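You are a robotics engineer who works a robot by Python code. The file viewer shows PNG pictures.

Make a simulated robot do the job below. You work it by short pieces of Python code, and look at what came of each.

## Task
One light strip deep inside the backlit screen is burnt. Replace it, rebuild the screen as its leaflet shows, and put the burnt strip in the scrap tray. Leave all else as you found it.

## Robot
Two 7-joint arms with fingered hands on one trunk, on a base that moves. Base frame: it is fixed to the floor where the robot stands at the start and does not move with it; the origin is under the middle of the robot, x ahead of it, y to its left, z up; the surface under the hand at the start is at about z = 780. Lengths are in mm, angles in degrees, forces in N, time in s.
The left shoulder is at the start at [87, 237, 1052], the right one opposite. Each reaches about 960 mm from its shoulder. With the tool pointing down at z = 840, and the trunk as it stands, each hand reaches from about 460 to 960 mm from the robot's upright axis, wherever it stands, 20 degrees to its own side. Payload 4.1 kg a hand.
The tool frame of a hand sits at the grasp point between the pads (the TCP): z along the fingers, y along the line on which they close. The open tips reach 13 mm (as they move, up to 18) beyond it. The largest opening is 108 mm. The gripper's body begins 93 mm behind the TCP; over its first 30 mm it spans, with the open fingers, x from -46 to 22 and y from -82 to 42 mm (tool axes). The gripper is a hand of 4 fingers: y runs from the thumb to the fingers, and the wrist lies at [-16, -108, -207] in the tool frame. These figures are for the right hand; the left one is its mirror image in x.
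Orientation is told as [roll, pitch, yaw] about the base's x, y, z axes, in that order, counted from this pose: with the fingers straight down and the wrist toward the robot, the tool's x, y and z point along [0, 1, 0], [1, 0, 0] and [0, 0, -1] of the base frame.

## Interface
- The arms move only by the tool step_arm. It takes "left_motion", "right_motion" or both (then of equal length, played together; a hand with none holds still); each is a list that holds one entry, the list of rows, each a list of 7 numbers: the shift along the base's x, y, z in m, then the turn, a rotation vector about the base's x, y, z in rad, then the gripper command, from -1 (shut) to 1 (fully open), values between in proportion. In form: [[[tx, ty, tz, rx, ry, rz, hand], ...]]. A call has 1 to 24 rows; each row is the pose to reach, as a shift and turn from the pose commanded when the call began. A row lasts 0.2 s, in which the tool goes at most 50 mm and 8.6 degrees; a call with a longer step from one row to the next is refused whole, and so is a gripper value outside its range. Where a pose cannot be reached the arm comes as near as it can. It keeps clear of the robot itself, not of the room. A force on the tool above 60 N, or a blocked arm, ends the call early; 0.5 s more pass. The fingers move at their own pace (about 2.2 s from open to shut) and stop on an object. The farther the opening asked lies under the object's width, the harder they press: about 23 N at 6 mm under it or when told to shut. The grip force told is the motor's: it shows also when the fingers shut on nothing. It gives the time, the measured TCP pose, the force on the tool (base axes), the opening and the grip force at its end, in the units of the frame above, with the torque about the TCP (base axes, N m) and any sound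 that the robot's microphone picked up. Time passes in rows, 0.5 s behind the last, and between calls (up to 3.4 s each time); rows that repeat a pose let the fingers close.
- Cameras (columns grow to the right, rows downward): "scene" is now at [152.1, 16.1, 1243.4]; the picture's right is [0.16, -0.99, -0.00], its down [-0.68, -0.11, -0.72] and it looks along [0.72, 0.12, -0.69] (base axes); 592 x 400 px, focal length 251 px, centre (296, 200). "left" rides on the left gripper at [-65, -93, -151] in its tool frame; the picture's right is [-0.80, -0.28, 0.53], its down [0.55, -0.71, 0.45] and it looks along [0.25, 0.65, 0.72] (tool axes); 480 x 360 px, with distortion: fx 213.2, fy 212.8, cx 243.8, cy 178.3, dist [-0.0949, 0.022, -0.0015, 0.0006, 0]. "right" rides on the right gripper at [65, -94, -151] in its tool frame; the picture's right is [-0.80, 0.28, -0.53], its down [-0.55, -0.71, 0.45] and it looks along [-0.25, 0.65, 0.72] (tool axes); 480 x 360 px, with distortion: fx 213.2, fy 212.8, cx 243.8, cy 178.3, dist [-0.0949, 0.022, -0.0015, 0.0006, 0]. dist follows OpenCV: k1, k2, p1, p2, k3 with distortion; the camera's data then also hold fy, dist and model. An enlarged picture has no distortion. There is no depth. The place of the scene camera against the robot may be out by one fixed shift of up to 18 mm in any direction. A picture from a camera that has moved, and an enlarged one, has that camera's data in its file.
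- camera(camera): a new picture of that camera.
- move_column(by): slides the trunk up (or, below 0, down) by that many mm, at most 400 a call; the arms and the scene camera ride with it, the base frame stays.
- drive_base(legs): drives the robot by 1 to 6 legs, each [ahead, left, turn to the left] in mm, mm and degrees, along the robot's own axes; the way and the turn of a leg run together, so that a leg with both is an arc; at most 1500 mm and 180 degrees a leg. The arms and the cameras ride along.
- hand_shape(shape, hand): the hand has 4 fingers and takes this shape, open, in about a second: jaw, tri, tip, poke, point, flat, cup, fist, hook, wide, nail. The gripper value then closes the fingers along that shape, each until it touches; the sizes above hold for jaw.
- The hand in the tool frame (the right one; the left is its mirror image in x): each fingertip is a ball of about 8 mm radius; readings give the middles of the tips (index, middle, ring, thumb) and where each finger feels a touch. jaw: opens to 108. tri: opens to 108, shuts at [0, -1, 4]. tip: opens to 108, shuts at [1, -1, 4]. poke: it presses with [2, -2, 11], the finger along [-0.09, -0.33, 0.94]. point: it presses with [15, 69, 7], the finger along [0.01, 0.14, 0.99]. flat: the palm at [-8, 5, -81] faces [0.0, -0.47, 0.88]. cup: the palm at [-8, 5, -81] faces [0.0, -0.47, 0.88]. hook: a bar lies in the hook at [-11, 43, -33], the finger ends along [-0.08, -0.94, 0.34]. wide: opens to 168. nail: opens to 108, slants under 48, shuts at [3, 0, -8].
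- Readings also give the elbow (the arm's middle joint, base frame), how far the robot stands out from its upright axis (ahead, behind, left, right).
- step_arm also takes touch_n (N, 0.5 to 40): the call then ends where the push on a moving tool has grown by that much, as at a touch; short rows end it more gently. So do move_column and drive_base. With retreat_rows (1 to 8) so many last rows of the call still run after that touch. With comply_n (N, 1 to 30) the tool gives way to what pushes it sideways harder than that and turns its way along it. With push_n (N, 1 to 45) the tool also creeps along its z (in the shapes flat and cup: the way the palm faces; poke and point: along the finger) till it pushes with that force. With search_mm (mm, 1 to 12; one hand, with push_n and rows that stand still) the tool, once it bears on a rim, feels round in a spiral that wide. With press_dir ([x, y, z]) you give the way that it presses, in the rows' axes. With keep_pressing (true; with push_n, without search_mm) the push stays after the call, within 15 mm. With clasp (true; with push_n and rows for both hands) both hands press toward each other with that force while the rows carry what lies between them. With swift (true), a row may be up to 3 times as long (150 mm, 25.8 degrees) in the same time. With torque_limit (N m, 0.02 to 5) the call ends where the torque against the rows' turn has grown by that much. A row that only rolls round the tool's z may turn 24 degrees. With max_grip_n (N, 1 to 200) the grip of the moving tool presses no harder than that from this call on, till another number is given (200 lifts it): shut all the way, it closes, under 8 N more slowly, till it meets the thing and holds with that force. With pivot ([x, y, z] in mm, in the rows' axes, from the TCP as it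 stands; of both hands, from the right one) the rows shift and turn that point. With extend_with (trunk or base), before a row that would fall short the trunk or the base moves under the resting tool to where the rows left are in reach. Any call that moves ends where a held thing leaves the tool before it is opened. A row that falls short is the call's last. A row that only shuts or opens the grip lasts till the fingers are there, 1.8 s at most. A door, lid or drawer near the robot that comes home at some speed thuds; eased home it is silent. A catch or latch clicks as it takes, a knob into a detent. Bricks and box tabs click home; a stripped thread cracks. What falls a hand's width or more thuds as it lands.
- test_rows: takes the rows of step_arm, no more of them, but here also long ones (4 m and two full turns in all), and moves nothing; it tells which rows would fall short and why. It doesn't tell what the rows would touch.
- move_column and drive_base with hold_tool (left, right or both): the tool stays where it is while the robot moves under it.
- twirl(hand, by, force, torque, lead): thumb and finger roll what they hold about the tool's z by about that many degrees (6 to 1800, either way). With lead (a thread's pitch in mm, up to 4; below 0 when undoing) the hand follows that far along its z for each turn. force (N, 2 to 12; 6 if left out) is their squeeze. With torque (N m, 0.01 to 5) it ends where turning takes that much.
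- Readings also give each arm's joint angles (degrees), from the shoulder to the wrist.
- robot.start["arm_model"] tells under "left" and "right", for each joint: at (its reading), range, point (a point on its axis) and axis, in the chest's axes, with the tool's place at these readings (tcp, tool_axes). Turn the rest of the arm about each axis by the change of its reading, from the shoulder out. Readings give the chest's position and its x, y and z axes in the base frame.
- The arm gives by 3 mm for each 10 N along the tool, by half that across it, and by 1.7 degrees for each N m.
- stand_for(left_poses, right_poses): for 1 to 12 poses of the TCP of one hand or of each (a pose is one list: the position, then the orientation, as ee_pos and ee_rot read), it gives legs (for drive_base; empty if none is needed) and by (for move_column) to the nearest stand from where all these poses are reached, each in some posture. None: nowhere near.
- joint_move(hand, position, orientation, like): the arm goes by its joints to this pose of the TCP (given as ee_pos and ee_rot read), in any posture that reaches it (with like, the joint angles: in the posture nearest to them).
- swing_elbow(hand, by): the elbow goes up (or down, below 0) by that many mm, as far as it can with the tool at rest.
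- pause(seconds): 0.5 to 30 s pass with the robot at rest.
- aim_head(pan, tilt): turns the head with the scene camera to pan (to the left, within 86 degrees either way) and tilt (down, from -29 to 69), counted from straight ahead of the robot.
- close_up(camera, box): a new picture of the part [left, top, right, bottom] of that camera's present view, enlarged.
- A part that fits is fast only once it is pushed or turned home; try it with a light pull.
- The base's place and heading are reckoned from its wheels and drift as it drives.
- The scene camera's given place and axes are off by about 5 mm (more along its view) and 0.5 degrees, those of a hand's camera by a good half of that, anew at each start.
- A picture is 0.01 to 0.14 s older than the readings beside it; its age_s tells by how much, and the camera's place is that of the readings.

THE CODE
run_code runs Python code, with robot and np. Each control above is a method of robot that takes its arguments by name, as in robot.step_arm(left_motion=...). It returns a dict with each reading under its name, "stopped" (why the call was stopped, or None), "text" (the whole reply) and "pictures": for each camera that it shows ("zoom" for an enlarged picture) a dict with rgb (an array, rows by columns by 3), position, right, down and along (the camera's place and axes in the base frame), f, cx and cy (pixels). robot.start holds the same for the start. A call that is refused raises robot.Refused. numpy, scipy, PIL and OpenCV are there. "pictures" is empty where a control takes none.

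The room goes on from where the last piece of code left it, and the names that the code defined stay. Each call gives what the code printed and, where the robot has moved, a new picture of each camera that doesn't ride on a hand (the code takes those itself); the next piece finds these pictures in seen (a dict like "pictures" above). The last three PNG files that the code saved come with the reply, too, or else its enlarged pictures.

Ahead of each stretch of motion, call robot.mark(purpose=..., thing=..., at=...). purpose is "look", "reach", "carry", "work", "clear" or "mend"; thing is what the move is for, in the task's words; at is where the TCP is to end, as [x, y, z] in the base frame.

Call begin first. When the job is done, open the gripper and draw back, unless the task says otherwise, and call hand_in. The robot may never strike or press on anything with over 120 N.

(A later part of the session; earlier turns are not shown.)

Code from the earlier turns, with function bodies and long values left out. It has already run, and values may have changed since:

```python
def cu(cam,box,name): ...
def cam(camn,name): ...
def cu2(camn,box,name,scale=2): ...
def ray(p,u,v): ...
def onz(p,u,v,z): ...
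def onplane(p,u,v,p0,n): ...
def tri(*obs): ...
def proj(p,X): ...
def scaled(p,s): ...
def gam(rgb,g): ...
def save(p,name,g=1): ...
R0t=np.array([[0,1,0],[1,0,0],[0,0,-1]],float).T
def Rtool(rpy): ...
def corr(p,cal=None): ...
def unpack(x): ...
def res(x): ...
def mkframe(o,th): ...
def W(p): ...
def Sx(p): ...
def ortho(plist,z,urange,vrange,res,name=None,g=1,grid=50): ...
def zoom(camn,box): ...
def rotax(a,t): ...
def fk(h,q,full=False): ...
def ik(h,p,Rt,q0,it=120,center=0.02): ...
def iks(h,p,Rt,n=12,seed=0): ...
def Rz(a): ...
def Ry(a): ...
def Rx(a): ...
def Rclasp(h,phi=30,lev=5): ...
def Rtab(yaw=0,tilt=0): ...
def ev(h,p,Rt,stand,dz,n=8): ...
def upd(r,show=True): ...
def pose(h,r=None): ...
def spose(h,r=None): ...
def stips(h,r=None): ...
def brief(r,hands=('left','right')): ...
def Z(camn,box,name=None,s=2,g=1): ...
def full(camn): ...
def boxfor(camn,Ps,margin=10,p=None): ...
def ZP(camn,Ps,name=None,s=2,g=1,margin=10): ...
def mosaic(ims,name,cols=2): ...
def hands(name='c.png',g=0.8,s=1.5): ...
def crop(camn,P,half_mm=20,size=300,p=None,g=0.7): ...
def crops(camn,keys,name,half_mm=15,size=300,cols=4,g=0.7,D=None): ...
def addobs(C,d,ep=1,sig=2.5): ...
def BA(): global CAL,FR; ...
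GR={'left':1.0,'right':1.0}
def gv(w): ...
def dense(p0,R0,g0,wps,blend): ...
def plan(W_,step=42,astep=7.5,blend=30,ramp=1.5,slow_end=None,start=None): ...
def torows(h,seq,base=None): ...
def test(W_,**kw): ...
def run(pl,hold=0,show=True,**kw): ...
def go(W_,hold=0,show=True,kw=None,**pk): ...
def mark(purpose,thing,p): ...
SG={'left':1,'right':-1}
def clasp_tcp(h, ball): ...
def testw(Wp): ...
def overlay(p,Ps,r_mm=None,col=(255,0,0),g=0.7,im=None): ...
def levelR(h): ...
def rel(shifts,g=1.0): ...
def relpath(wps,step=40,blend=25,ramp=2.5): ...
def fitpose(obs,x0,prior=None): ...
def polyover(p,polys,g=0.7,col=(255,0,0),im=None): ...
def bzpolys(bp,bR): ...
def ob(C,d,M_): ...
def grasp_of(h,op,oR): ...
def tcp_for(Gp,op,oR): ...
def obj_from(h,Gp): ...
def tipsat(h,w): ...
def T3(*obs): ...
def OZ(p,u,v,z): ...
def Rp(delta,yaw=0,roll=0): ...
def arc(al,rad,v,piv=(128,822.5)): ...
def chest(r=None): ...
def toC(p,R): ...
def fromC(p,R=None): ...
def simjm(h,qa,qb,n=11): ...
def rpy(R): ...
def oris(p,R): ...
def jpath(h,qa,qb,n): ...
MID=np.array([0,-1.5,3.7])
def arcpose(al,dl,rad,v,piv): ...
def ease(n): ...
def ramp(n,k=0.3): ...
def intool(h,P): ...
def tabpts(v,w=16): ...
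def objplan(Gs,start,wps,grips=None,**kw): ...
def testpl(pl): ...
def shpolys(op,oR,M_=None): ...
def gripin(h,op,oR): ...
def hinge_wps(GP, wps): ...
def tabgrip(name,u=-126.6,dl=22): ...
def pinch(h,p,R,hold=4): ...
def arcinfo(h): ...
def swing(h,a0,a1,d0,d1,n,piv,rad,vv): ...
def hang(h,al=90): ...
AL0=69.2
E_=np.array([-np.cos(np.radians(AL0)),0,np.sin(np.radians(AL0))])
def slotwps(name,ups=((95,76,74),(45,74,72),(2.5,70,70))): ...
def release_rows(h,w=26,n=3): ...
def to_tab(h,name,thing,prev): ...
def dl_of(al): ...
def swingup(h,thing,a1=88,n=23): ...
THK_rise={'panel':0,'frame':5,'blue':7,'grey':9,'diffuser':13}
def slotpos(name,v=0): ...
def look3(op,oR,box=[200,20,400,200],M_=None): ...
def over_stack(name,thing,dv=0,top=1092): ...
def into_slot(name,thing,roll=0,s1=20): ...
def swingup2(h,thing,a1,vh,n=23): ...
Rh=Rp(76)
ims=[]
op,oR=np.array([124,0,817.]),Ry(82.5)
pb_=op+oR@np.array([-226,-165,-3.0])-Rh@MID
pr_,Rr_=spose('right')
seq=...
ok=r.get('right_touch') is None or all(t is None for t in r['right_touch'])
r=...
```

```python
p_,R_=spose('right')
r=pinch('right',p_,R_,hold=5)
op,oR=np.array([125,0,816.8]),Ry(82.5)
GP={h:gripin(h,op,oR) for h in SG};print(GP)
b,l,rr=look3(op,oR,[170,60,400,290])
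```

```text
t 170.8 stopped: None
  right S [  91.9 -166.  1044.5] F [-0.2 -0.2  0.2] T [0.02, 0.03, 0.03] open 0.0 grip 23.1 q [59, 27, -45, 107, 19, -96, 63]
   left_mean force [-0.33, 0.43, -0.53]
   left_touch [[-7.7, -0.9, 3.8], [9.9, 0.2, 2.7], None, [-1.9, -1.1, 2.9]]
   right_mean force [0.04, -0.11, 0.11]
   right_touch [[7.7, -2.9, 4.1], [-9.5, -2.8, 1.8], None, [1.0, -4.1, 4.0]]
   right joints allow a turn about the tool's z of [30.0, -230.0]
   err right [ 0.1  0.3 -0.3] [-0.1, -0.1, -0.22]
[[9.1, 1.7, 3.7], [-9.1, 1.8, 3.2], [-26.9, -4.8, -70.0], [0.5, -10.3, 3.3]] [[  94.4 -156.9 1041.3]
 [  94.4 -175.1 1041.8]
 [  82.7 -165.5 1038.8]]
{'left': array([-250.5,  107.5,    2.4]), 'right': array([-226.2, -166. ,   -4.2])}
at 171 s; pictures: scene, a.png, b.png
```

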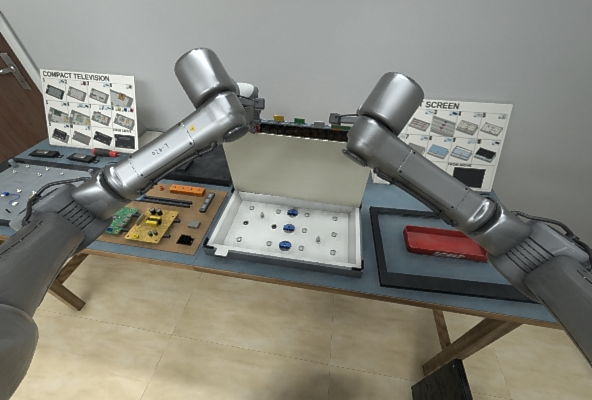

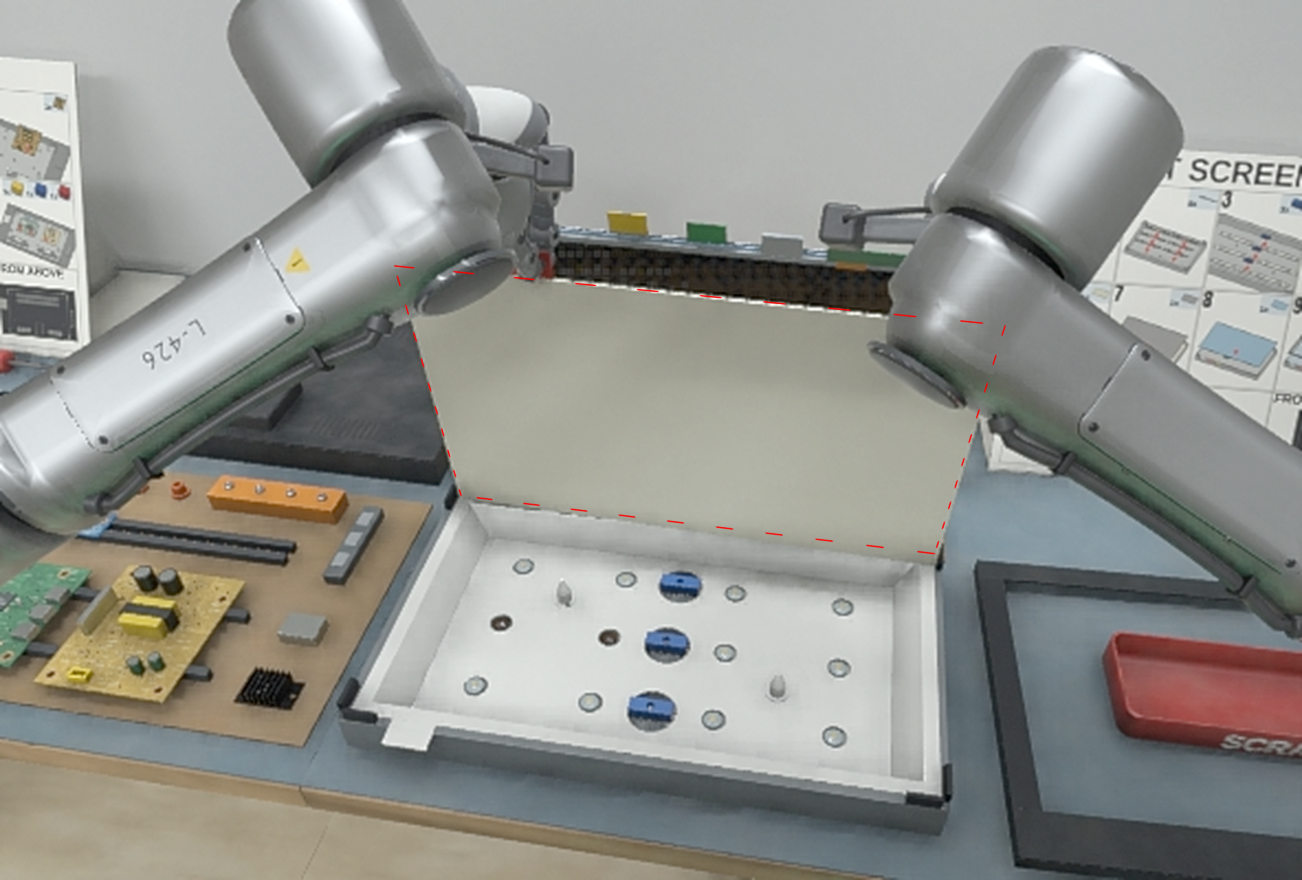

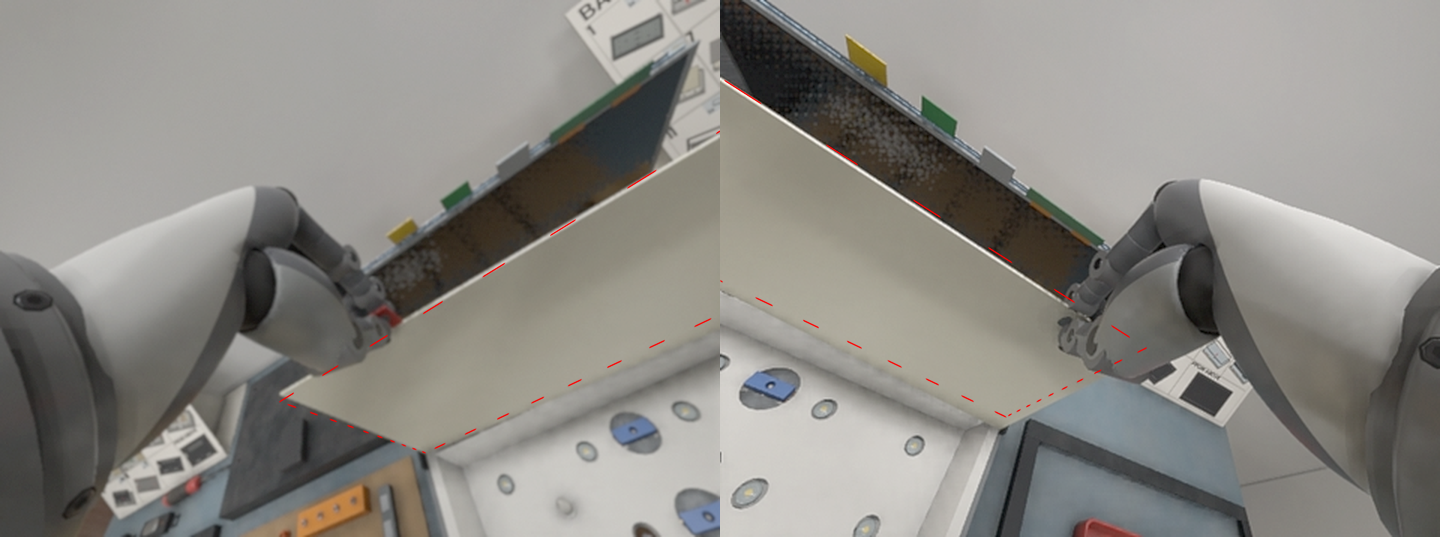

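```python
GP['left'][2]=0;GP['right'][2]=1.5
THK_rise['diffuser']=15
wps=[(124,850,88,76),(128,1000,90,76),(155,1085,90,74),(243,1085,90,74),(262,1000,88,74)]+slotwps('diffuser',((135,81,75),))
pl=plan(hinge_wps(GP,wps),step=26,blend=[10,45,45,45,45],ramp=4);ok=testpl(pl)
mark("carry","diffuser plate of the screen",pl['left'][-1][0])
if ok: r=run(pl,hold=1)
b,l,rr=look3(slotpos('diffuser')+E_*135,Ry(81))
```

```text
24 rows: every row is in reach
t 177.7 stopped: None
  left S [ 227.   108.3 1185.7] F [-0.6 -1.4 -0.7] T [-0.04, -0.02, 0.02] open 0.0 grip 22.8 q [73, 38, -34, 80, 37, -82, 40]
  right S [ 231.4 -165.7 1159.9] F [0.2 0.6 0.3] T [-0.03, 0.02, 0.02] open 0.0 grip 23.2 q [78, 23, -41, 73, 28, -82, 50]
   left_touch [[-6.0, -1.7, 4.0], [9.8, -1.0, 3.1], None, [-0.4, -2.9, 3.1]]
   right_touch [[10.3, -3.5, 4.2], [-9.9, -2.6, 2.2], None, [1.4, -5.2, 2.9]]
   left joints allow a turn about the tool's z of [70.0, -80.0]
   right joints allow a turn about the tool's z of [60.0, -80.0]
   err left [1.9 0.8 2.6] [0.29, 0.2, 0.32]
   err right [1.  0.3 0.5] [0.1, -0.4, 0.17]
at 178 s; pictures: scene, a.png, b.png
```

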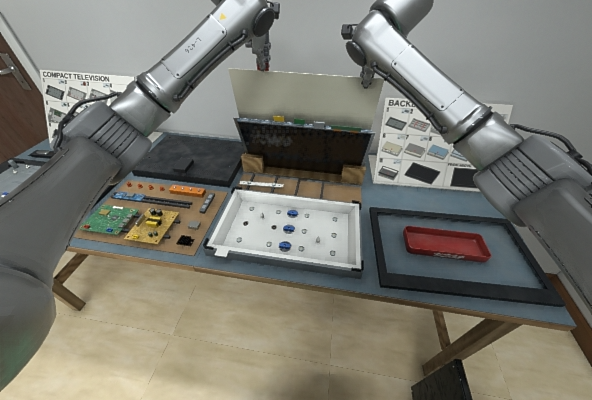

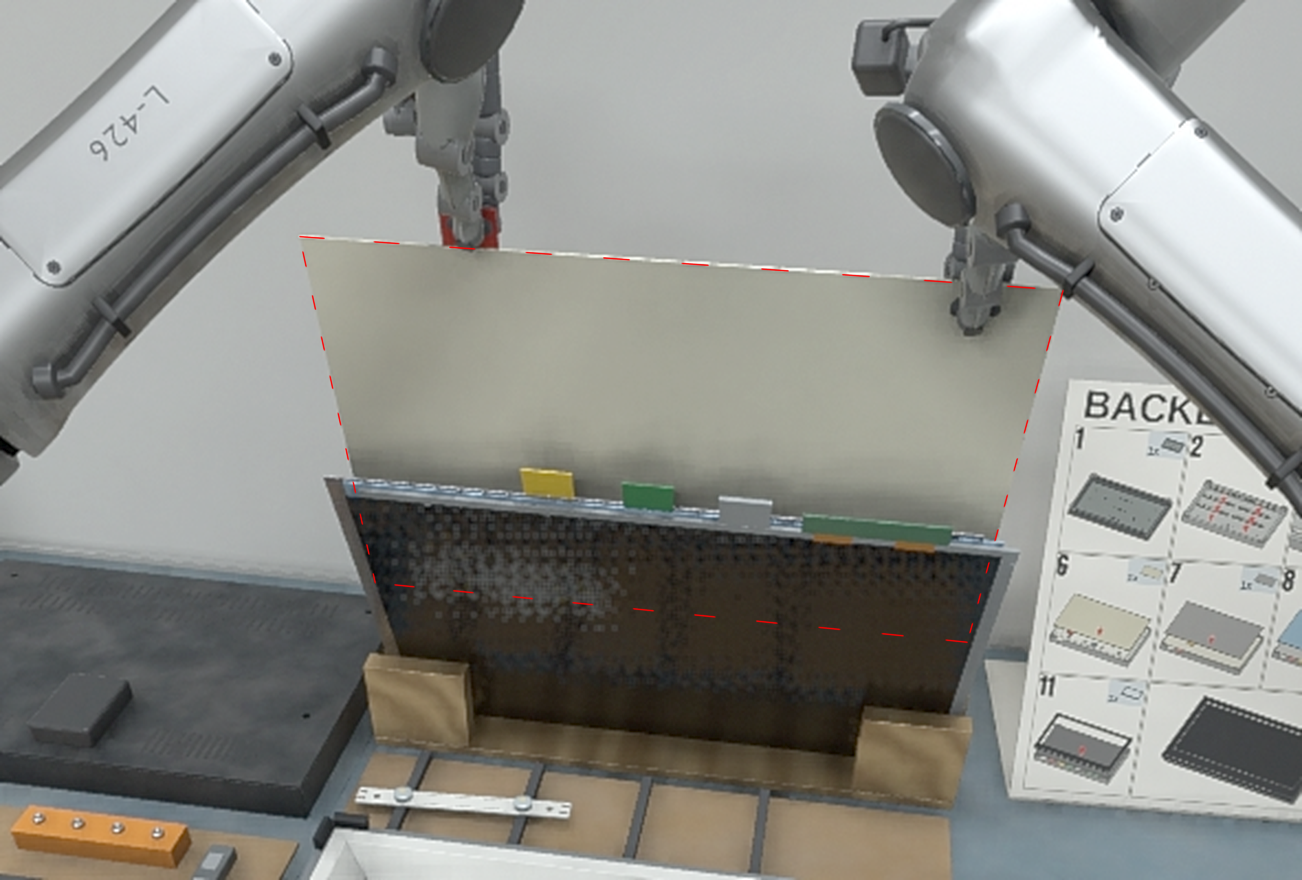

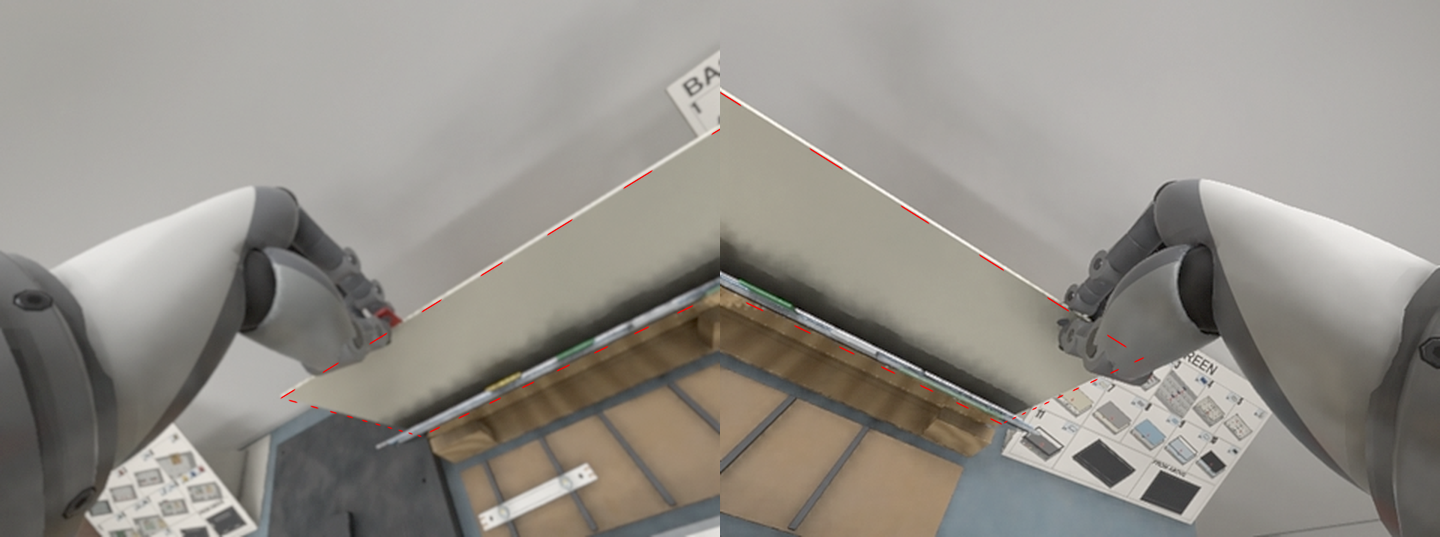

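```python
We=hinge_wps(GP,slotwps('diffuser',((1,78.5,74),)))
mark("carry","diffuser plate of the screen",We['left'][-1][0])
r=go(hinge_wps(GP,slotwps('diffuser',((70,79,74),(18,78.5,74)))),step=18,blend=15,ramp=2,show=False)
r=go(We,step=5,ramp=1,kw=dict(touch_n=2.5))
b,l,rr=look3(slotpos('diffuser'),Ry(78.5),[200,40,400,220])
```

```text
t 181.6 stopped: stopped in row 5 (left hand): the force on the tool changed by as much as was asked; the commanded pose now lies on the row's line, as far along as the tool got
  left S [ 260.1  108.5 1057.6] F [ 0.2  3.  -0.3] T [0.04, -0.01, 0.11] open 0.0 grip 23.1 q [64, 35, -38, 74, 30, -68, 41]
  right S [ 267.6 -165.6 1033.9] F [ 0.1 -3.5 -1.5] T [-0.07, -0.01, 0.05] open 0.0 grip 22.7 q [71, 19, -46, 64, 22, -68, 52]
   left_touch [[-10.7, -2.6, 3.9], [9.7, -1.9, 4.0], None, [-1.0, -2.8, 3.1]]
   right_touch [[10.4, -3.0, 4.3], [-9.6, -3.5, 1.2], None, [0.7, -5.5, 2.4]]
   left joints allow a turn about the tool's z of [70.0, -80.0]
   right joints allow a turn about the tool's z of [50.0, -70.0]
   stopped in row 5 (left hand) the force on the tool changed by as much as was asked; the commanded pose now lies on the row's line, as far along as the tool got
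   err left [-1.8  1.   1.7] [0.1, 0.2, 0.27]
   err right [-0.6  0.4  1.4] [0.1, 0.1, -0.13]
at 182 s; pictures: scene, a.png, b.png
```

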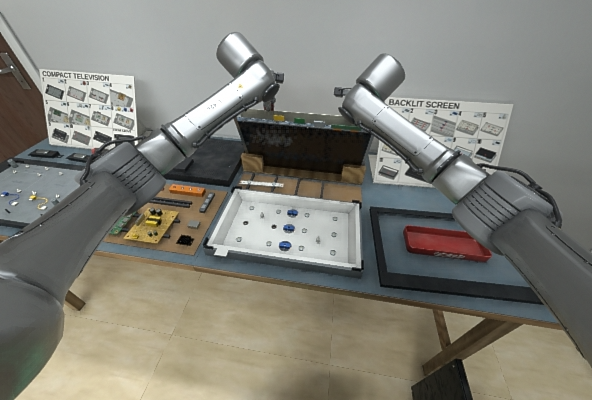

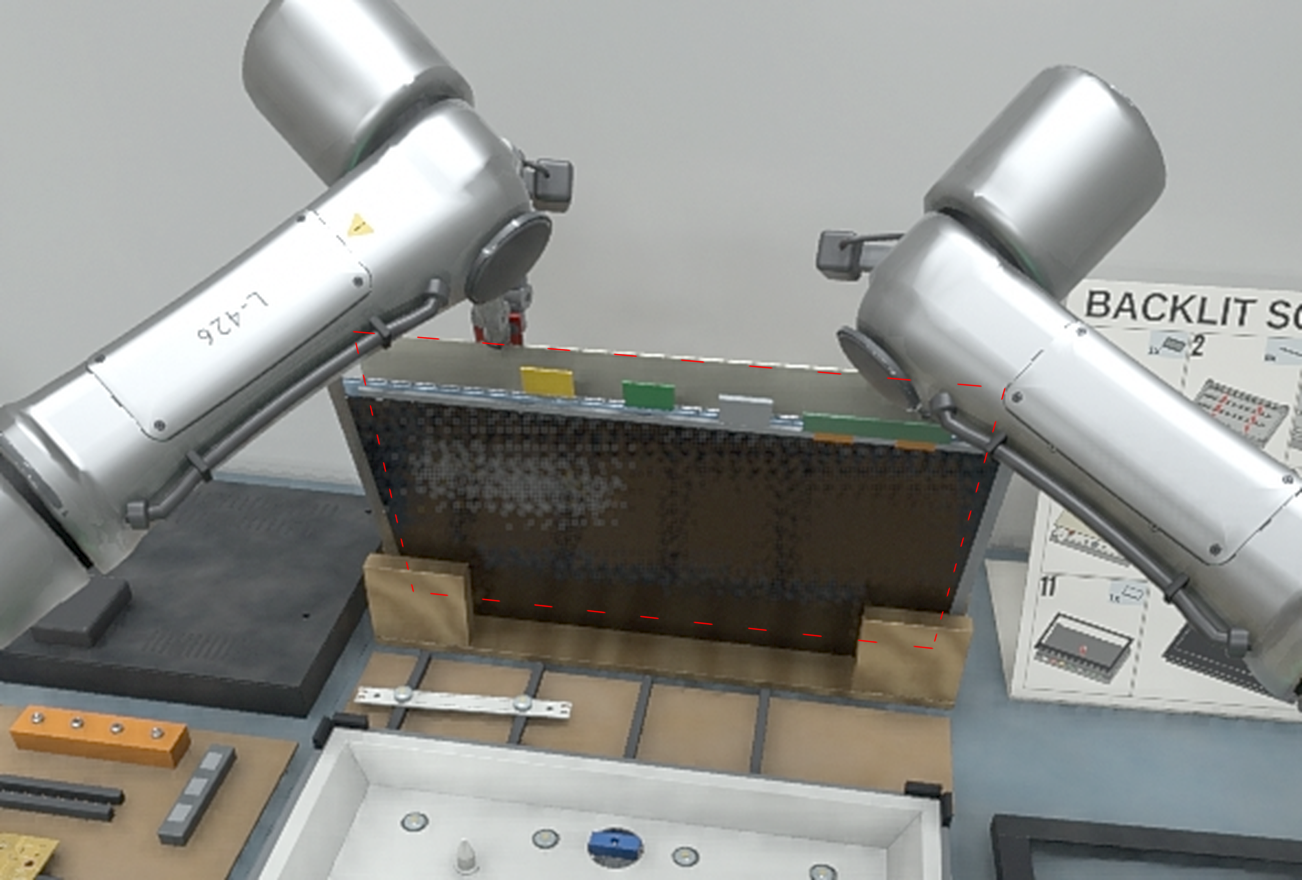

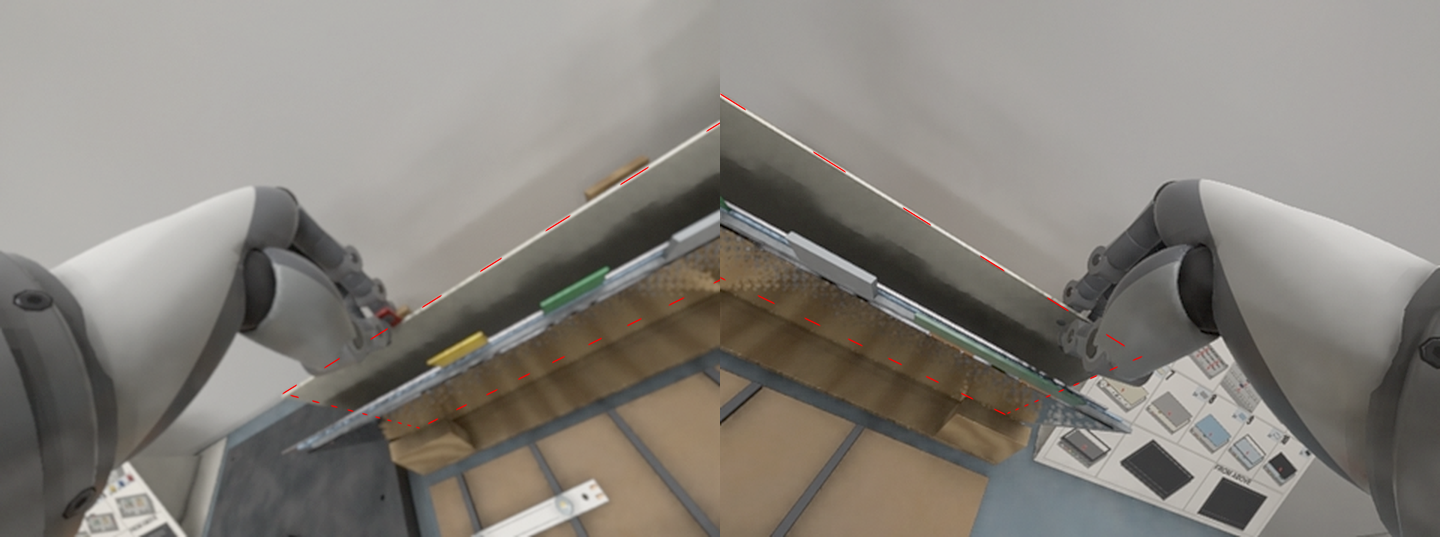

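```python
pr_,Rr_=spose('right')
mark("clear","diffuser plate of the screen",pr_+[-10,0,60])
r=run({'right':[(pr_,Rr_,gv(w)) for w in (8,16,20)]+[(pr_+Ry(78.5)@np.array([-d,0,0]),Rr_,gv(20)) for d in (5,18,36,52,58)]},show=False)
GPl={'left':GP['left']}
We=hinge_wps(GPl,slotwps('diffuser',((-0.5,69.8,70),)))
mark("carry","diffuser plate of the screen",We['left'][-1][0])
r=go(We,step=10,ramp=2)
p,R=spose('left')
mark("clear","diffuser plate of the screen",p-R[:,2]*35)
r=run({'left':release_rows('left')+[(p-R[:,2]*d,R,gv(26)) for d in (6,20,32)]})
b,l,rr=look3(slotpos('diffuser'),Ry(AL0),[200,60,400,220])
c=Z('scene',[215,185,365,275],'c.png',2.5,1.0)
```

```text
t 186.4 stopped: None
  left S [ 225.5  107.  1046. ] F [3.2 0.3 4.1] T [-0.04, -0.05, 0.05] open 0.0 grip 22.6 q [57, 37, -37, 87, 23, -68, 46]
   left_touch [[-10.2, -1.5, 6.0], [9.0, -1.0, 4.4], None, [-0.7, -3.4, 1.9]]
   left joints allow a turn about the tool's z of [100.0, -110.0]
   err left [-0.  -0.5  1.8] [-0.09, -0.2, -0.09]
t 190.1 stopped: None
  left S [ 214.2  110.  1072.6] F [ 0.2 -0.1  0.5] T [0.02, -0.02, -0.03] open 26.3 grip 0.0 q [58, 38, -35, 90, 26, -72, 46]
   left joints allow a turn about the tool's z of [100.0, -110.0]
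   err left [-0.3  2.9 -3.4] [0.09, 0.1, -0.17]
at 190 s; pictures: scene, a.png, b.png, c.png
```

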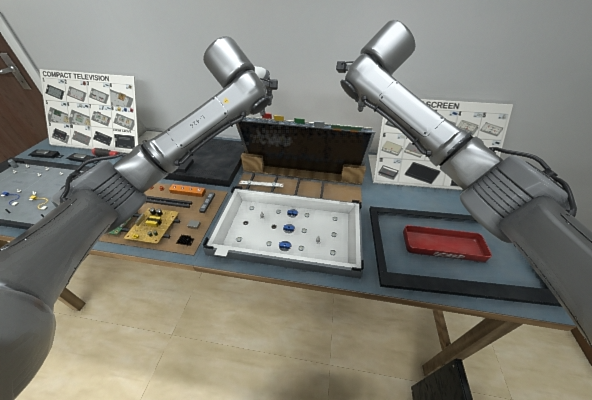

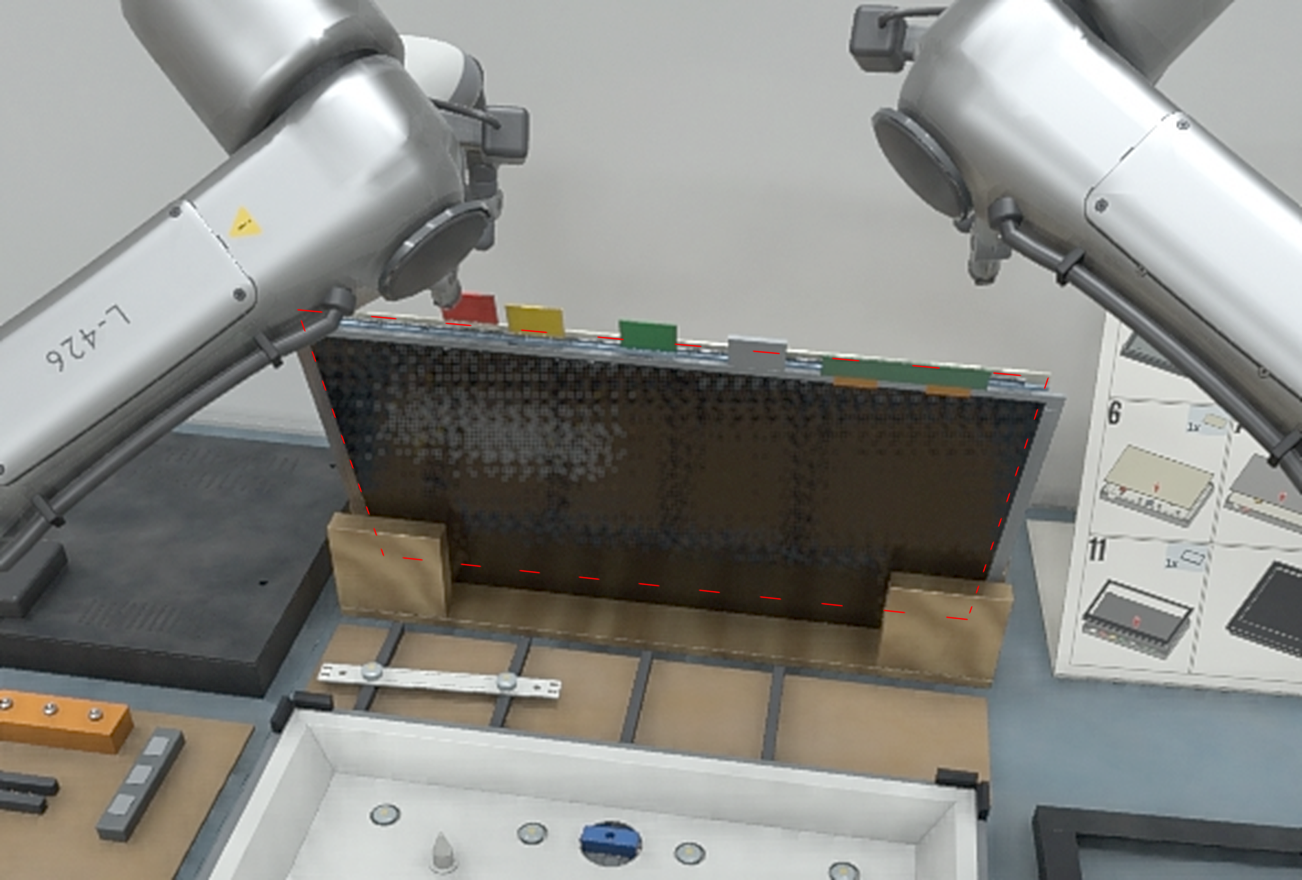

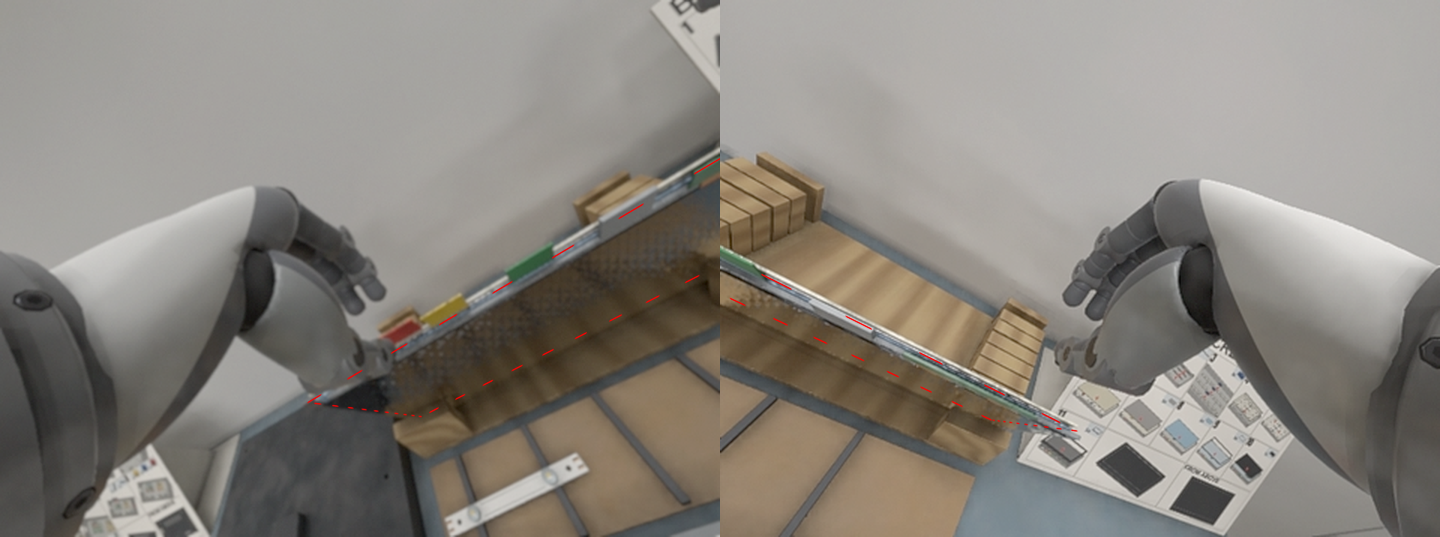

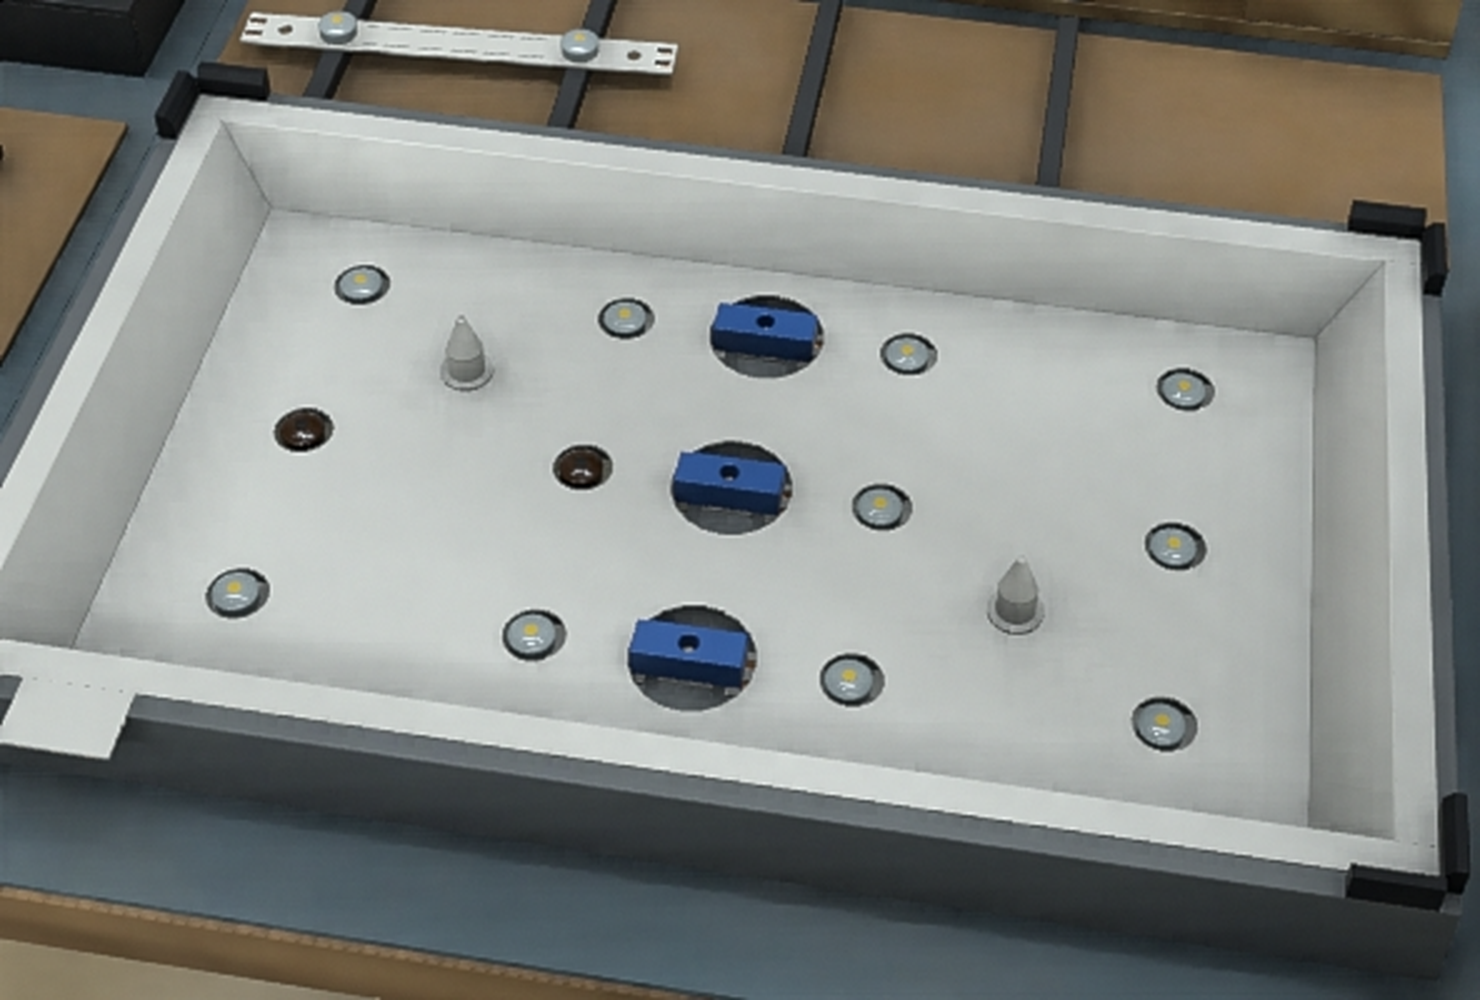

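```python
for z in (786,788,790,792):
    print(z,'hole',OZ(c,731,487,z),'cone1',OZ(c,466,371,z),'cone2',OZ(c,1016,611,z),'floor',OZ(c,269,206,z),OZ(c,1316,336,z))
for z in (808,812,815): print(z,OZ(c,461,318,z),OZ(c,1021,559,z))
print('flange',OZ(c,222,121,815.7),OZ(c,1384,262,815.7),OZ(c,1394,838,815.7),OZ(c,201,95,815.7),OZ(c,1420,240,815.7))
a=ZP('scene',[[38,95,800]],'a.png',2,1.2,8)
b=ZP('scene',[[8,0,790]],'b.png',2,1.0,11)
```

```text
786 hole [ 12.2   0.6 786. ] cone1 [ 45.3  94.1 786. ] cone2 [-20.2 -91.6 786. ] floor [108.5 181.  786. ] [ 109.7 -178.9  786. ]
788 hole [ 10.5   0.3 788. ] cone1 [ 43.5  93.5 788. ] cone2 [-21.7 -91.6 788. ] floor [106.5 180.1 788. ] [ 107.7 -178.6  788. ]
790 hole [  8.9   0.  790. ] cone1 [ 41.7  92.9 790. ] cone2 [-23.2 -91.6 790. ] floor [104.6 179.2 790. ] [ 105.8 -178.3  790. ]
792 hole [  7.3  -0.3 792. ] cone1 [ 40.   92.3 792. ] cone2 [-24.8 -91.6 792. ] floor [102.6 178.3 792. ] [ 103.8 -178.   792. ]
808 [ 47.9  94.7 808. ] [-18.  -91.2 808. ]
812 [ 44.3  93.5 812. ] [-21.2 -91.2 812. ]
815 [ 41.5  92.5 815. ] [-23.6 -91.2 815. ]
flange [116.9 196.3 815.7] [ 117.9 -196.   815.7] [ -99.4 -196.7  815.7] [128.5 207.8 815.7] [ 130.4 -207.8  815.7]
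at 190 s; pictures: a.png, b.png
```

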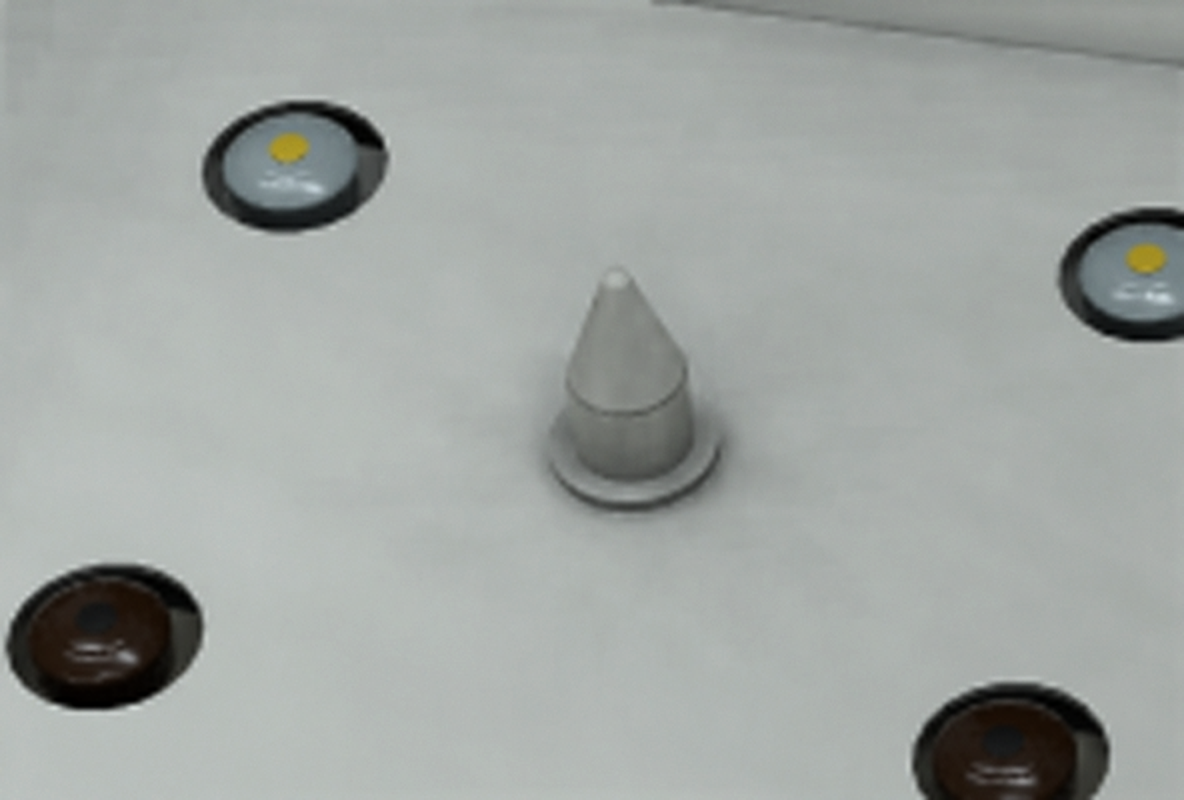

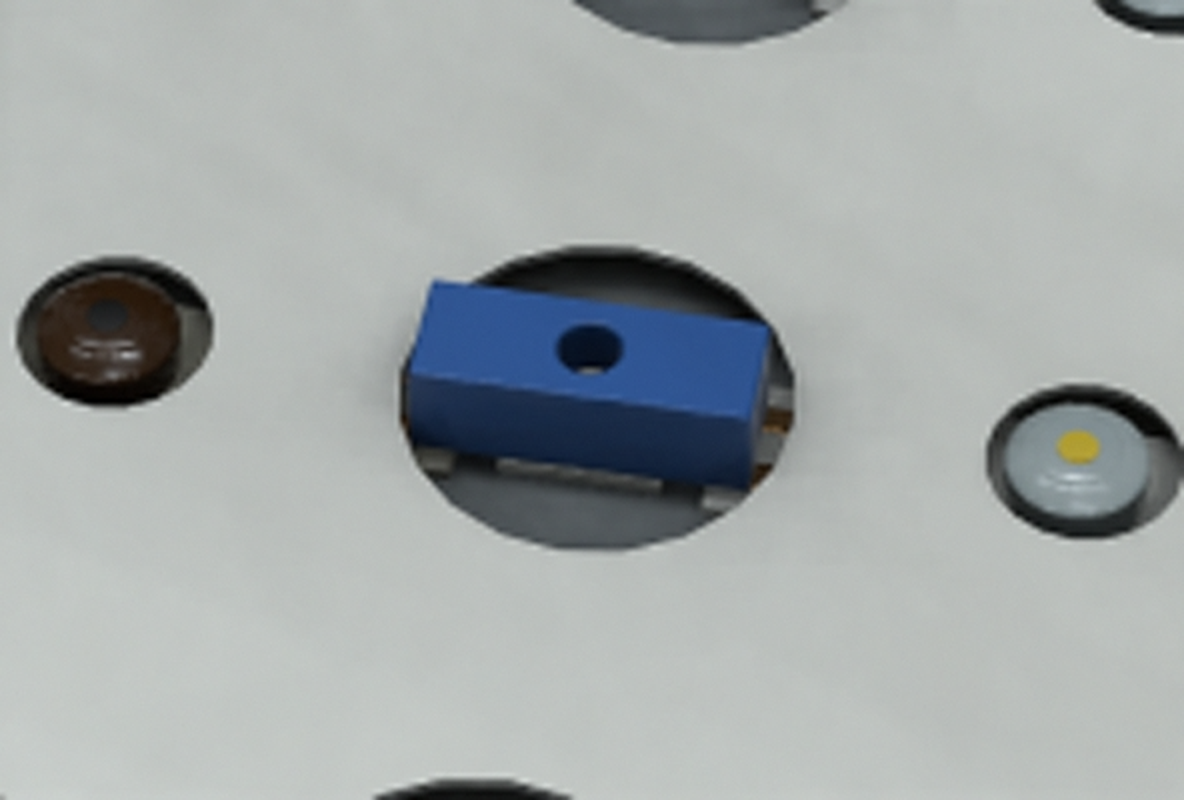

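```python
CONE={'left':np.array([41.0,92.4,790.7]),'right':np.array([-24.0,-91.6,790.7])}
RD={'left':Rz(-22)@R0t,'right':Rz(22)@R0t}
CG=np.array([0,1.0,3.7])  # cone axis at finger height, tool frame
def conetcp(h,base,dz=9.0): return np.array(base)+[0,0,dz]-RD[h]@CG
pl_,Rl_=spose('left');pr_,Rr_=spose('right')
Wp={'left':[([110,105,1060],Rp(80,yaw=-8),gv(26)),(conetcp('left',CONE['left'],48),RD['left'],gv(28))],
    'right':[([110,-135,1080],Rp(80,yaw=8),gv(24)),(conetcp('right',CONE['right'],48),RD['right'],gv(28))]}
pl=plan(Wp,blend=60,ramp=3,step=38);ok=testpl(pl)
mark("reach","spacer cones",conetcp('left',CONE['left']))
if ok: r=run(pl,hold=1)
l,rr=hands()
ims=[];PZ={}
for h in SG:
    PZ[h]=ZP(h,[CONE[h]+[0,0,12]],None,1.5,margin=42);ims.append(overlay(PZ[h],[CONE[h],CONE[h]+[0,0,24]],None,g=1.1))
mosaic(ims,'a.png')
```

```text
14 rows: every row is in reach
t 194.1 stopped: None
  left S [ 40.2  90.3 843.7] F [ 0.4 -0.1  0.5] T [-0.01, 0.01, -0.02] open 29.9 grip 0.0 q [35, 43, -40, 108, 37, -70, 32]
  right S [-27.5 -91.  841.8] F [ 0.2 -0.4  0.3] T [-0.04, 0.01, 0.0] open 27.0 grip 0.0 q [42, 22, -56, 110, 20, -84, 53]
   left joints allow a turn about the tool's z of [200.0, -110.0]
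   right joints allow a turn about the tool's z of [50.0, -230.0]
   err left [ 0.1 -2.5  1.3] [-0.13, -0.06, -0.06]
   err right [-2.6  1.  -0.6] [0.3, -0.2, -0.06]
at 194 s; pictures: scene, c.png, a.png
```

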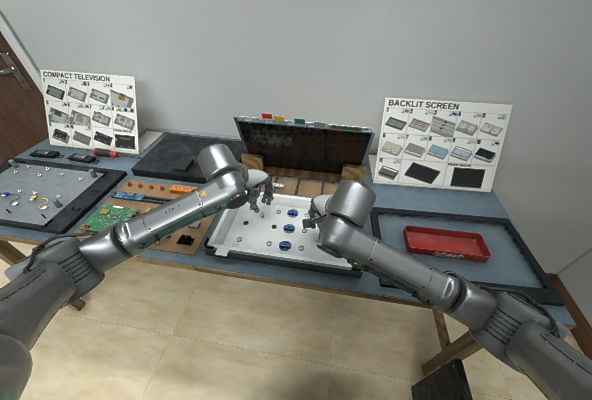

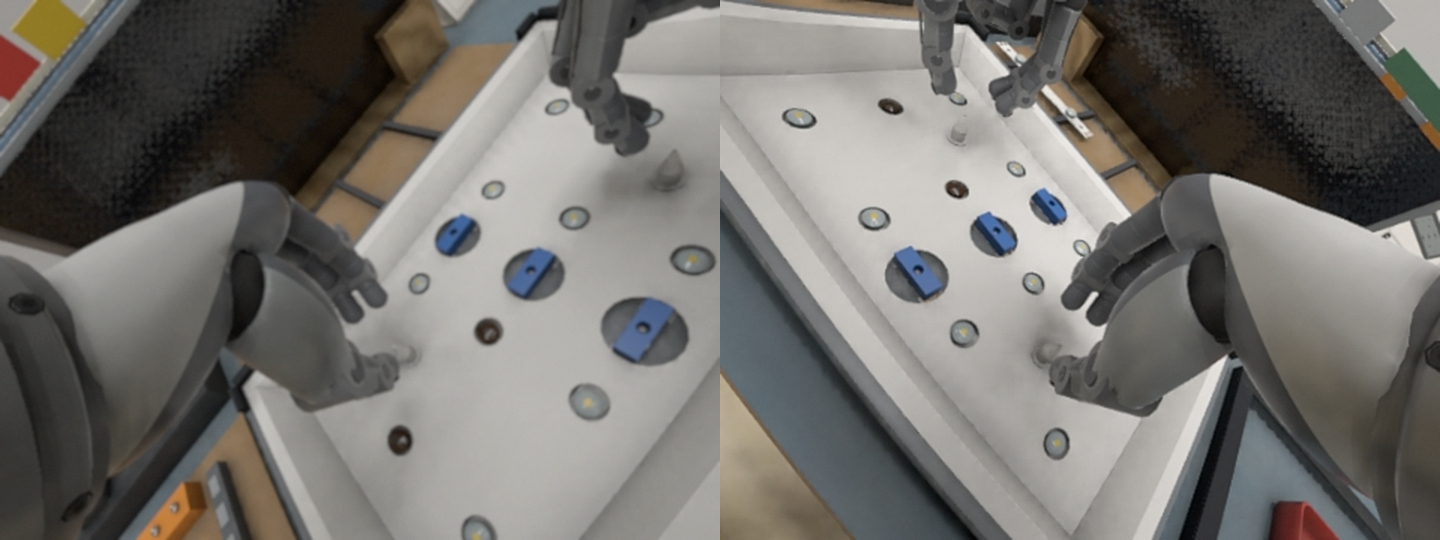

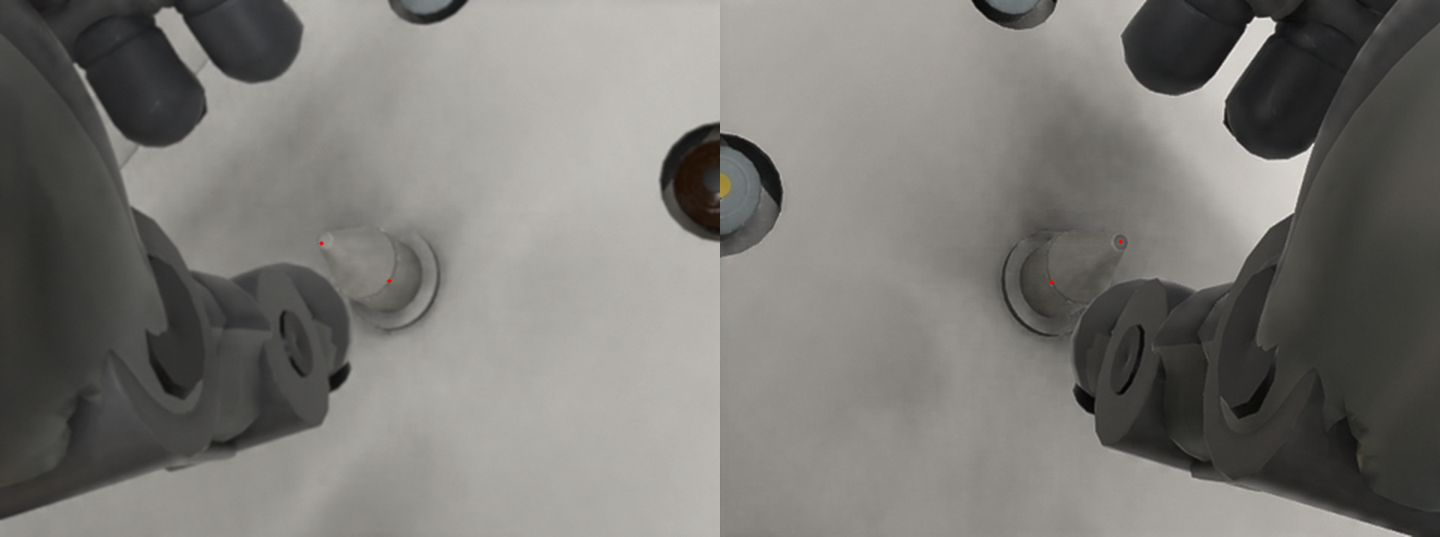

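```python
import inspect
for h in ['left','right']:
    print(h,spose(h),stips(h))
print(GR)
```

```text
left (array([ 40.2,  90.3, 843.7]), array([[ 0.4,  0.9,  0. ],
       [ 0.9, -0.4, -0. ],
       [-0. ,  0. , -1. ]])) [[ 55.5  72.7 839.9]
 [ 63.1  90.8 839.7]
 [ 43.2 118.3 903.2]
 [ 20.2  99.6 841. ]]
right (array([-27.5, -91. , 841.8]), array([[-0.4,  0.9,  0. ],
       [ 0.9,  0.4,  0. ],
       [ 0. ,  0. , -1. ]])) [[ -11.7  -75.3  837.7]
 [  -3.9  -91.1  838.4]
 [ -24.  -117.9  901.2]
 [ -48.   -99.8  838.6]]
{'left': -0.4814814814814815, 'right': -0.4814814814814815}
at 194 s; pictures: none, as the robot has not moved
```

```python
p=Z('scene',[0,0,592,400],'a.png',s=2,g=0.9)
hands('c.png')
```

```text
at 194 s; pictures: a.png, c.png
```

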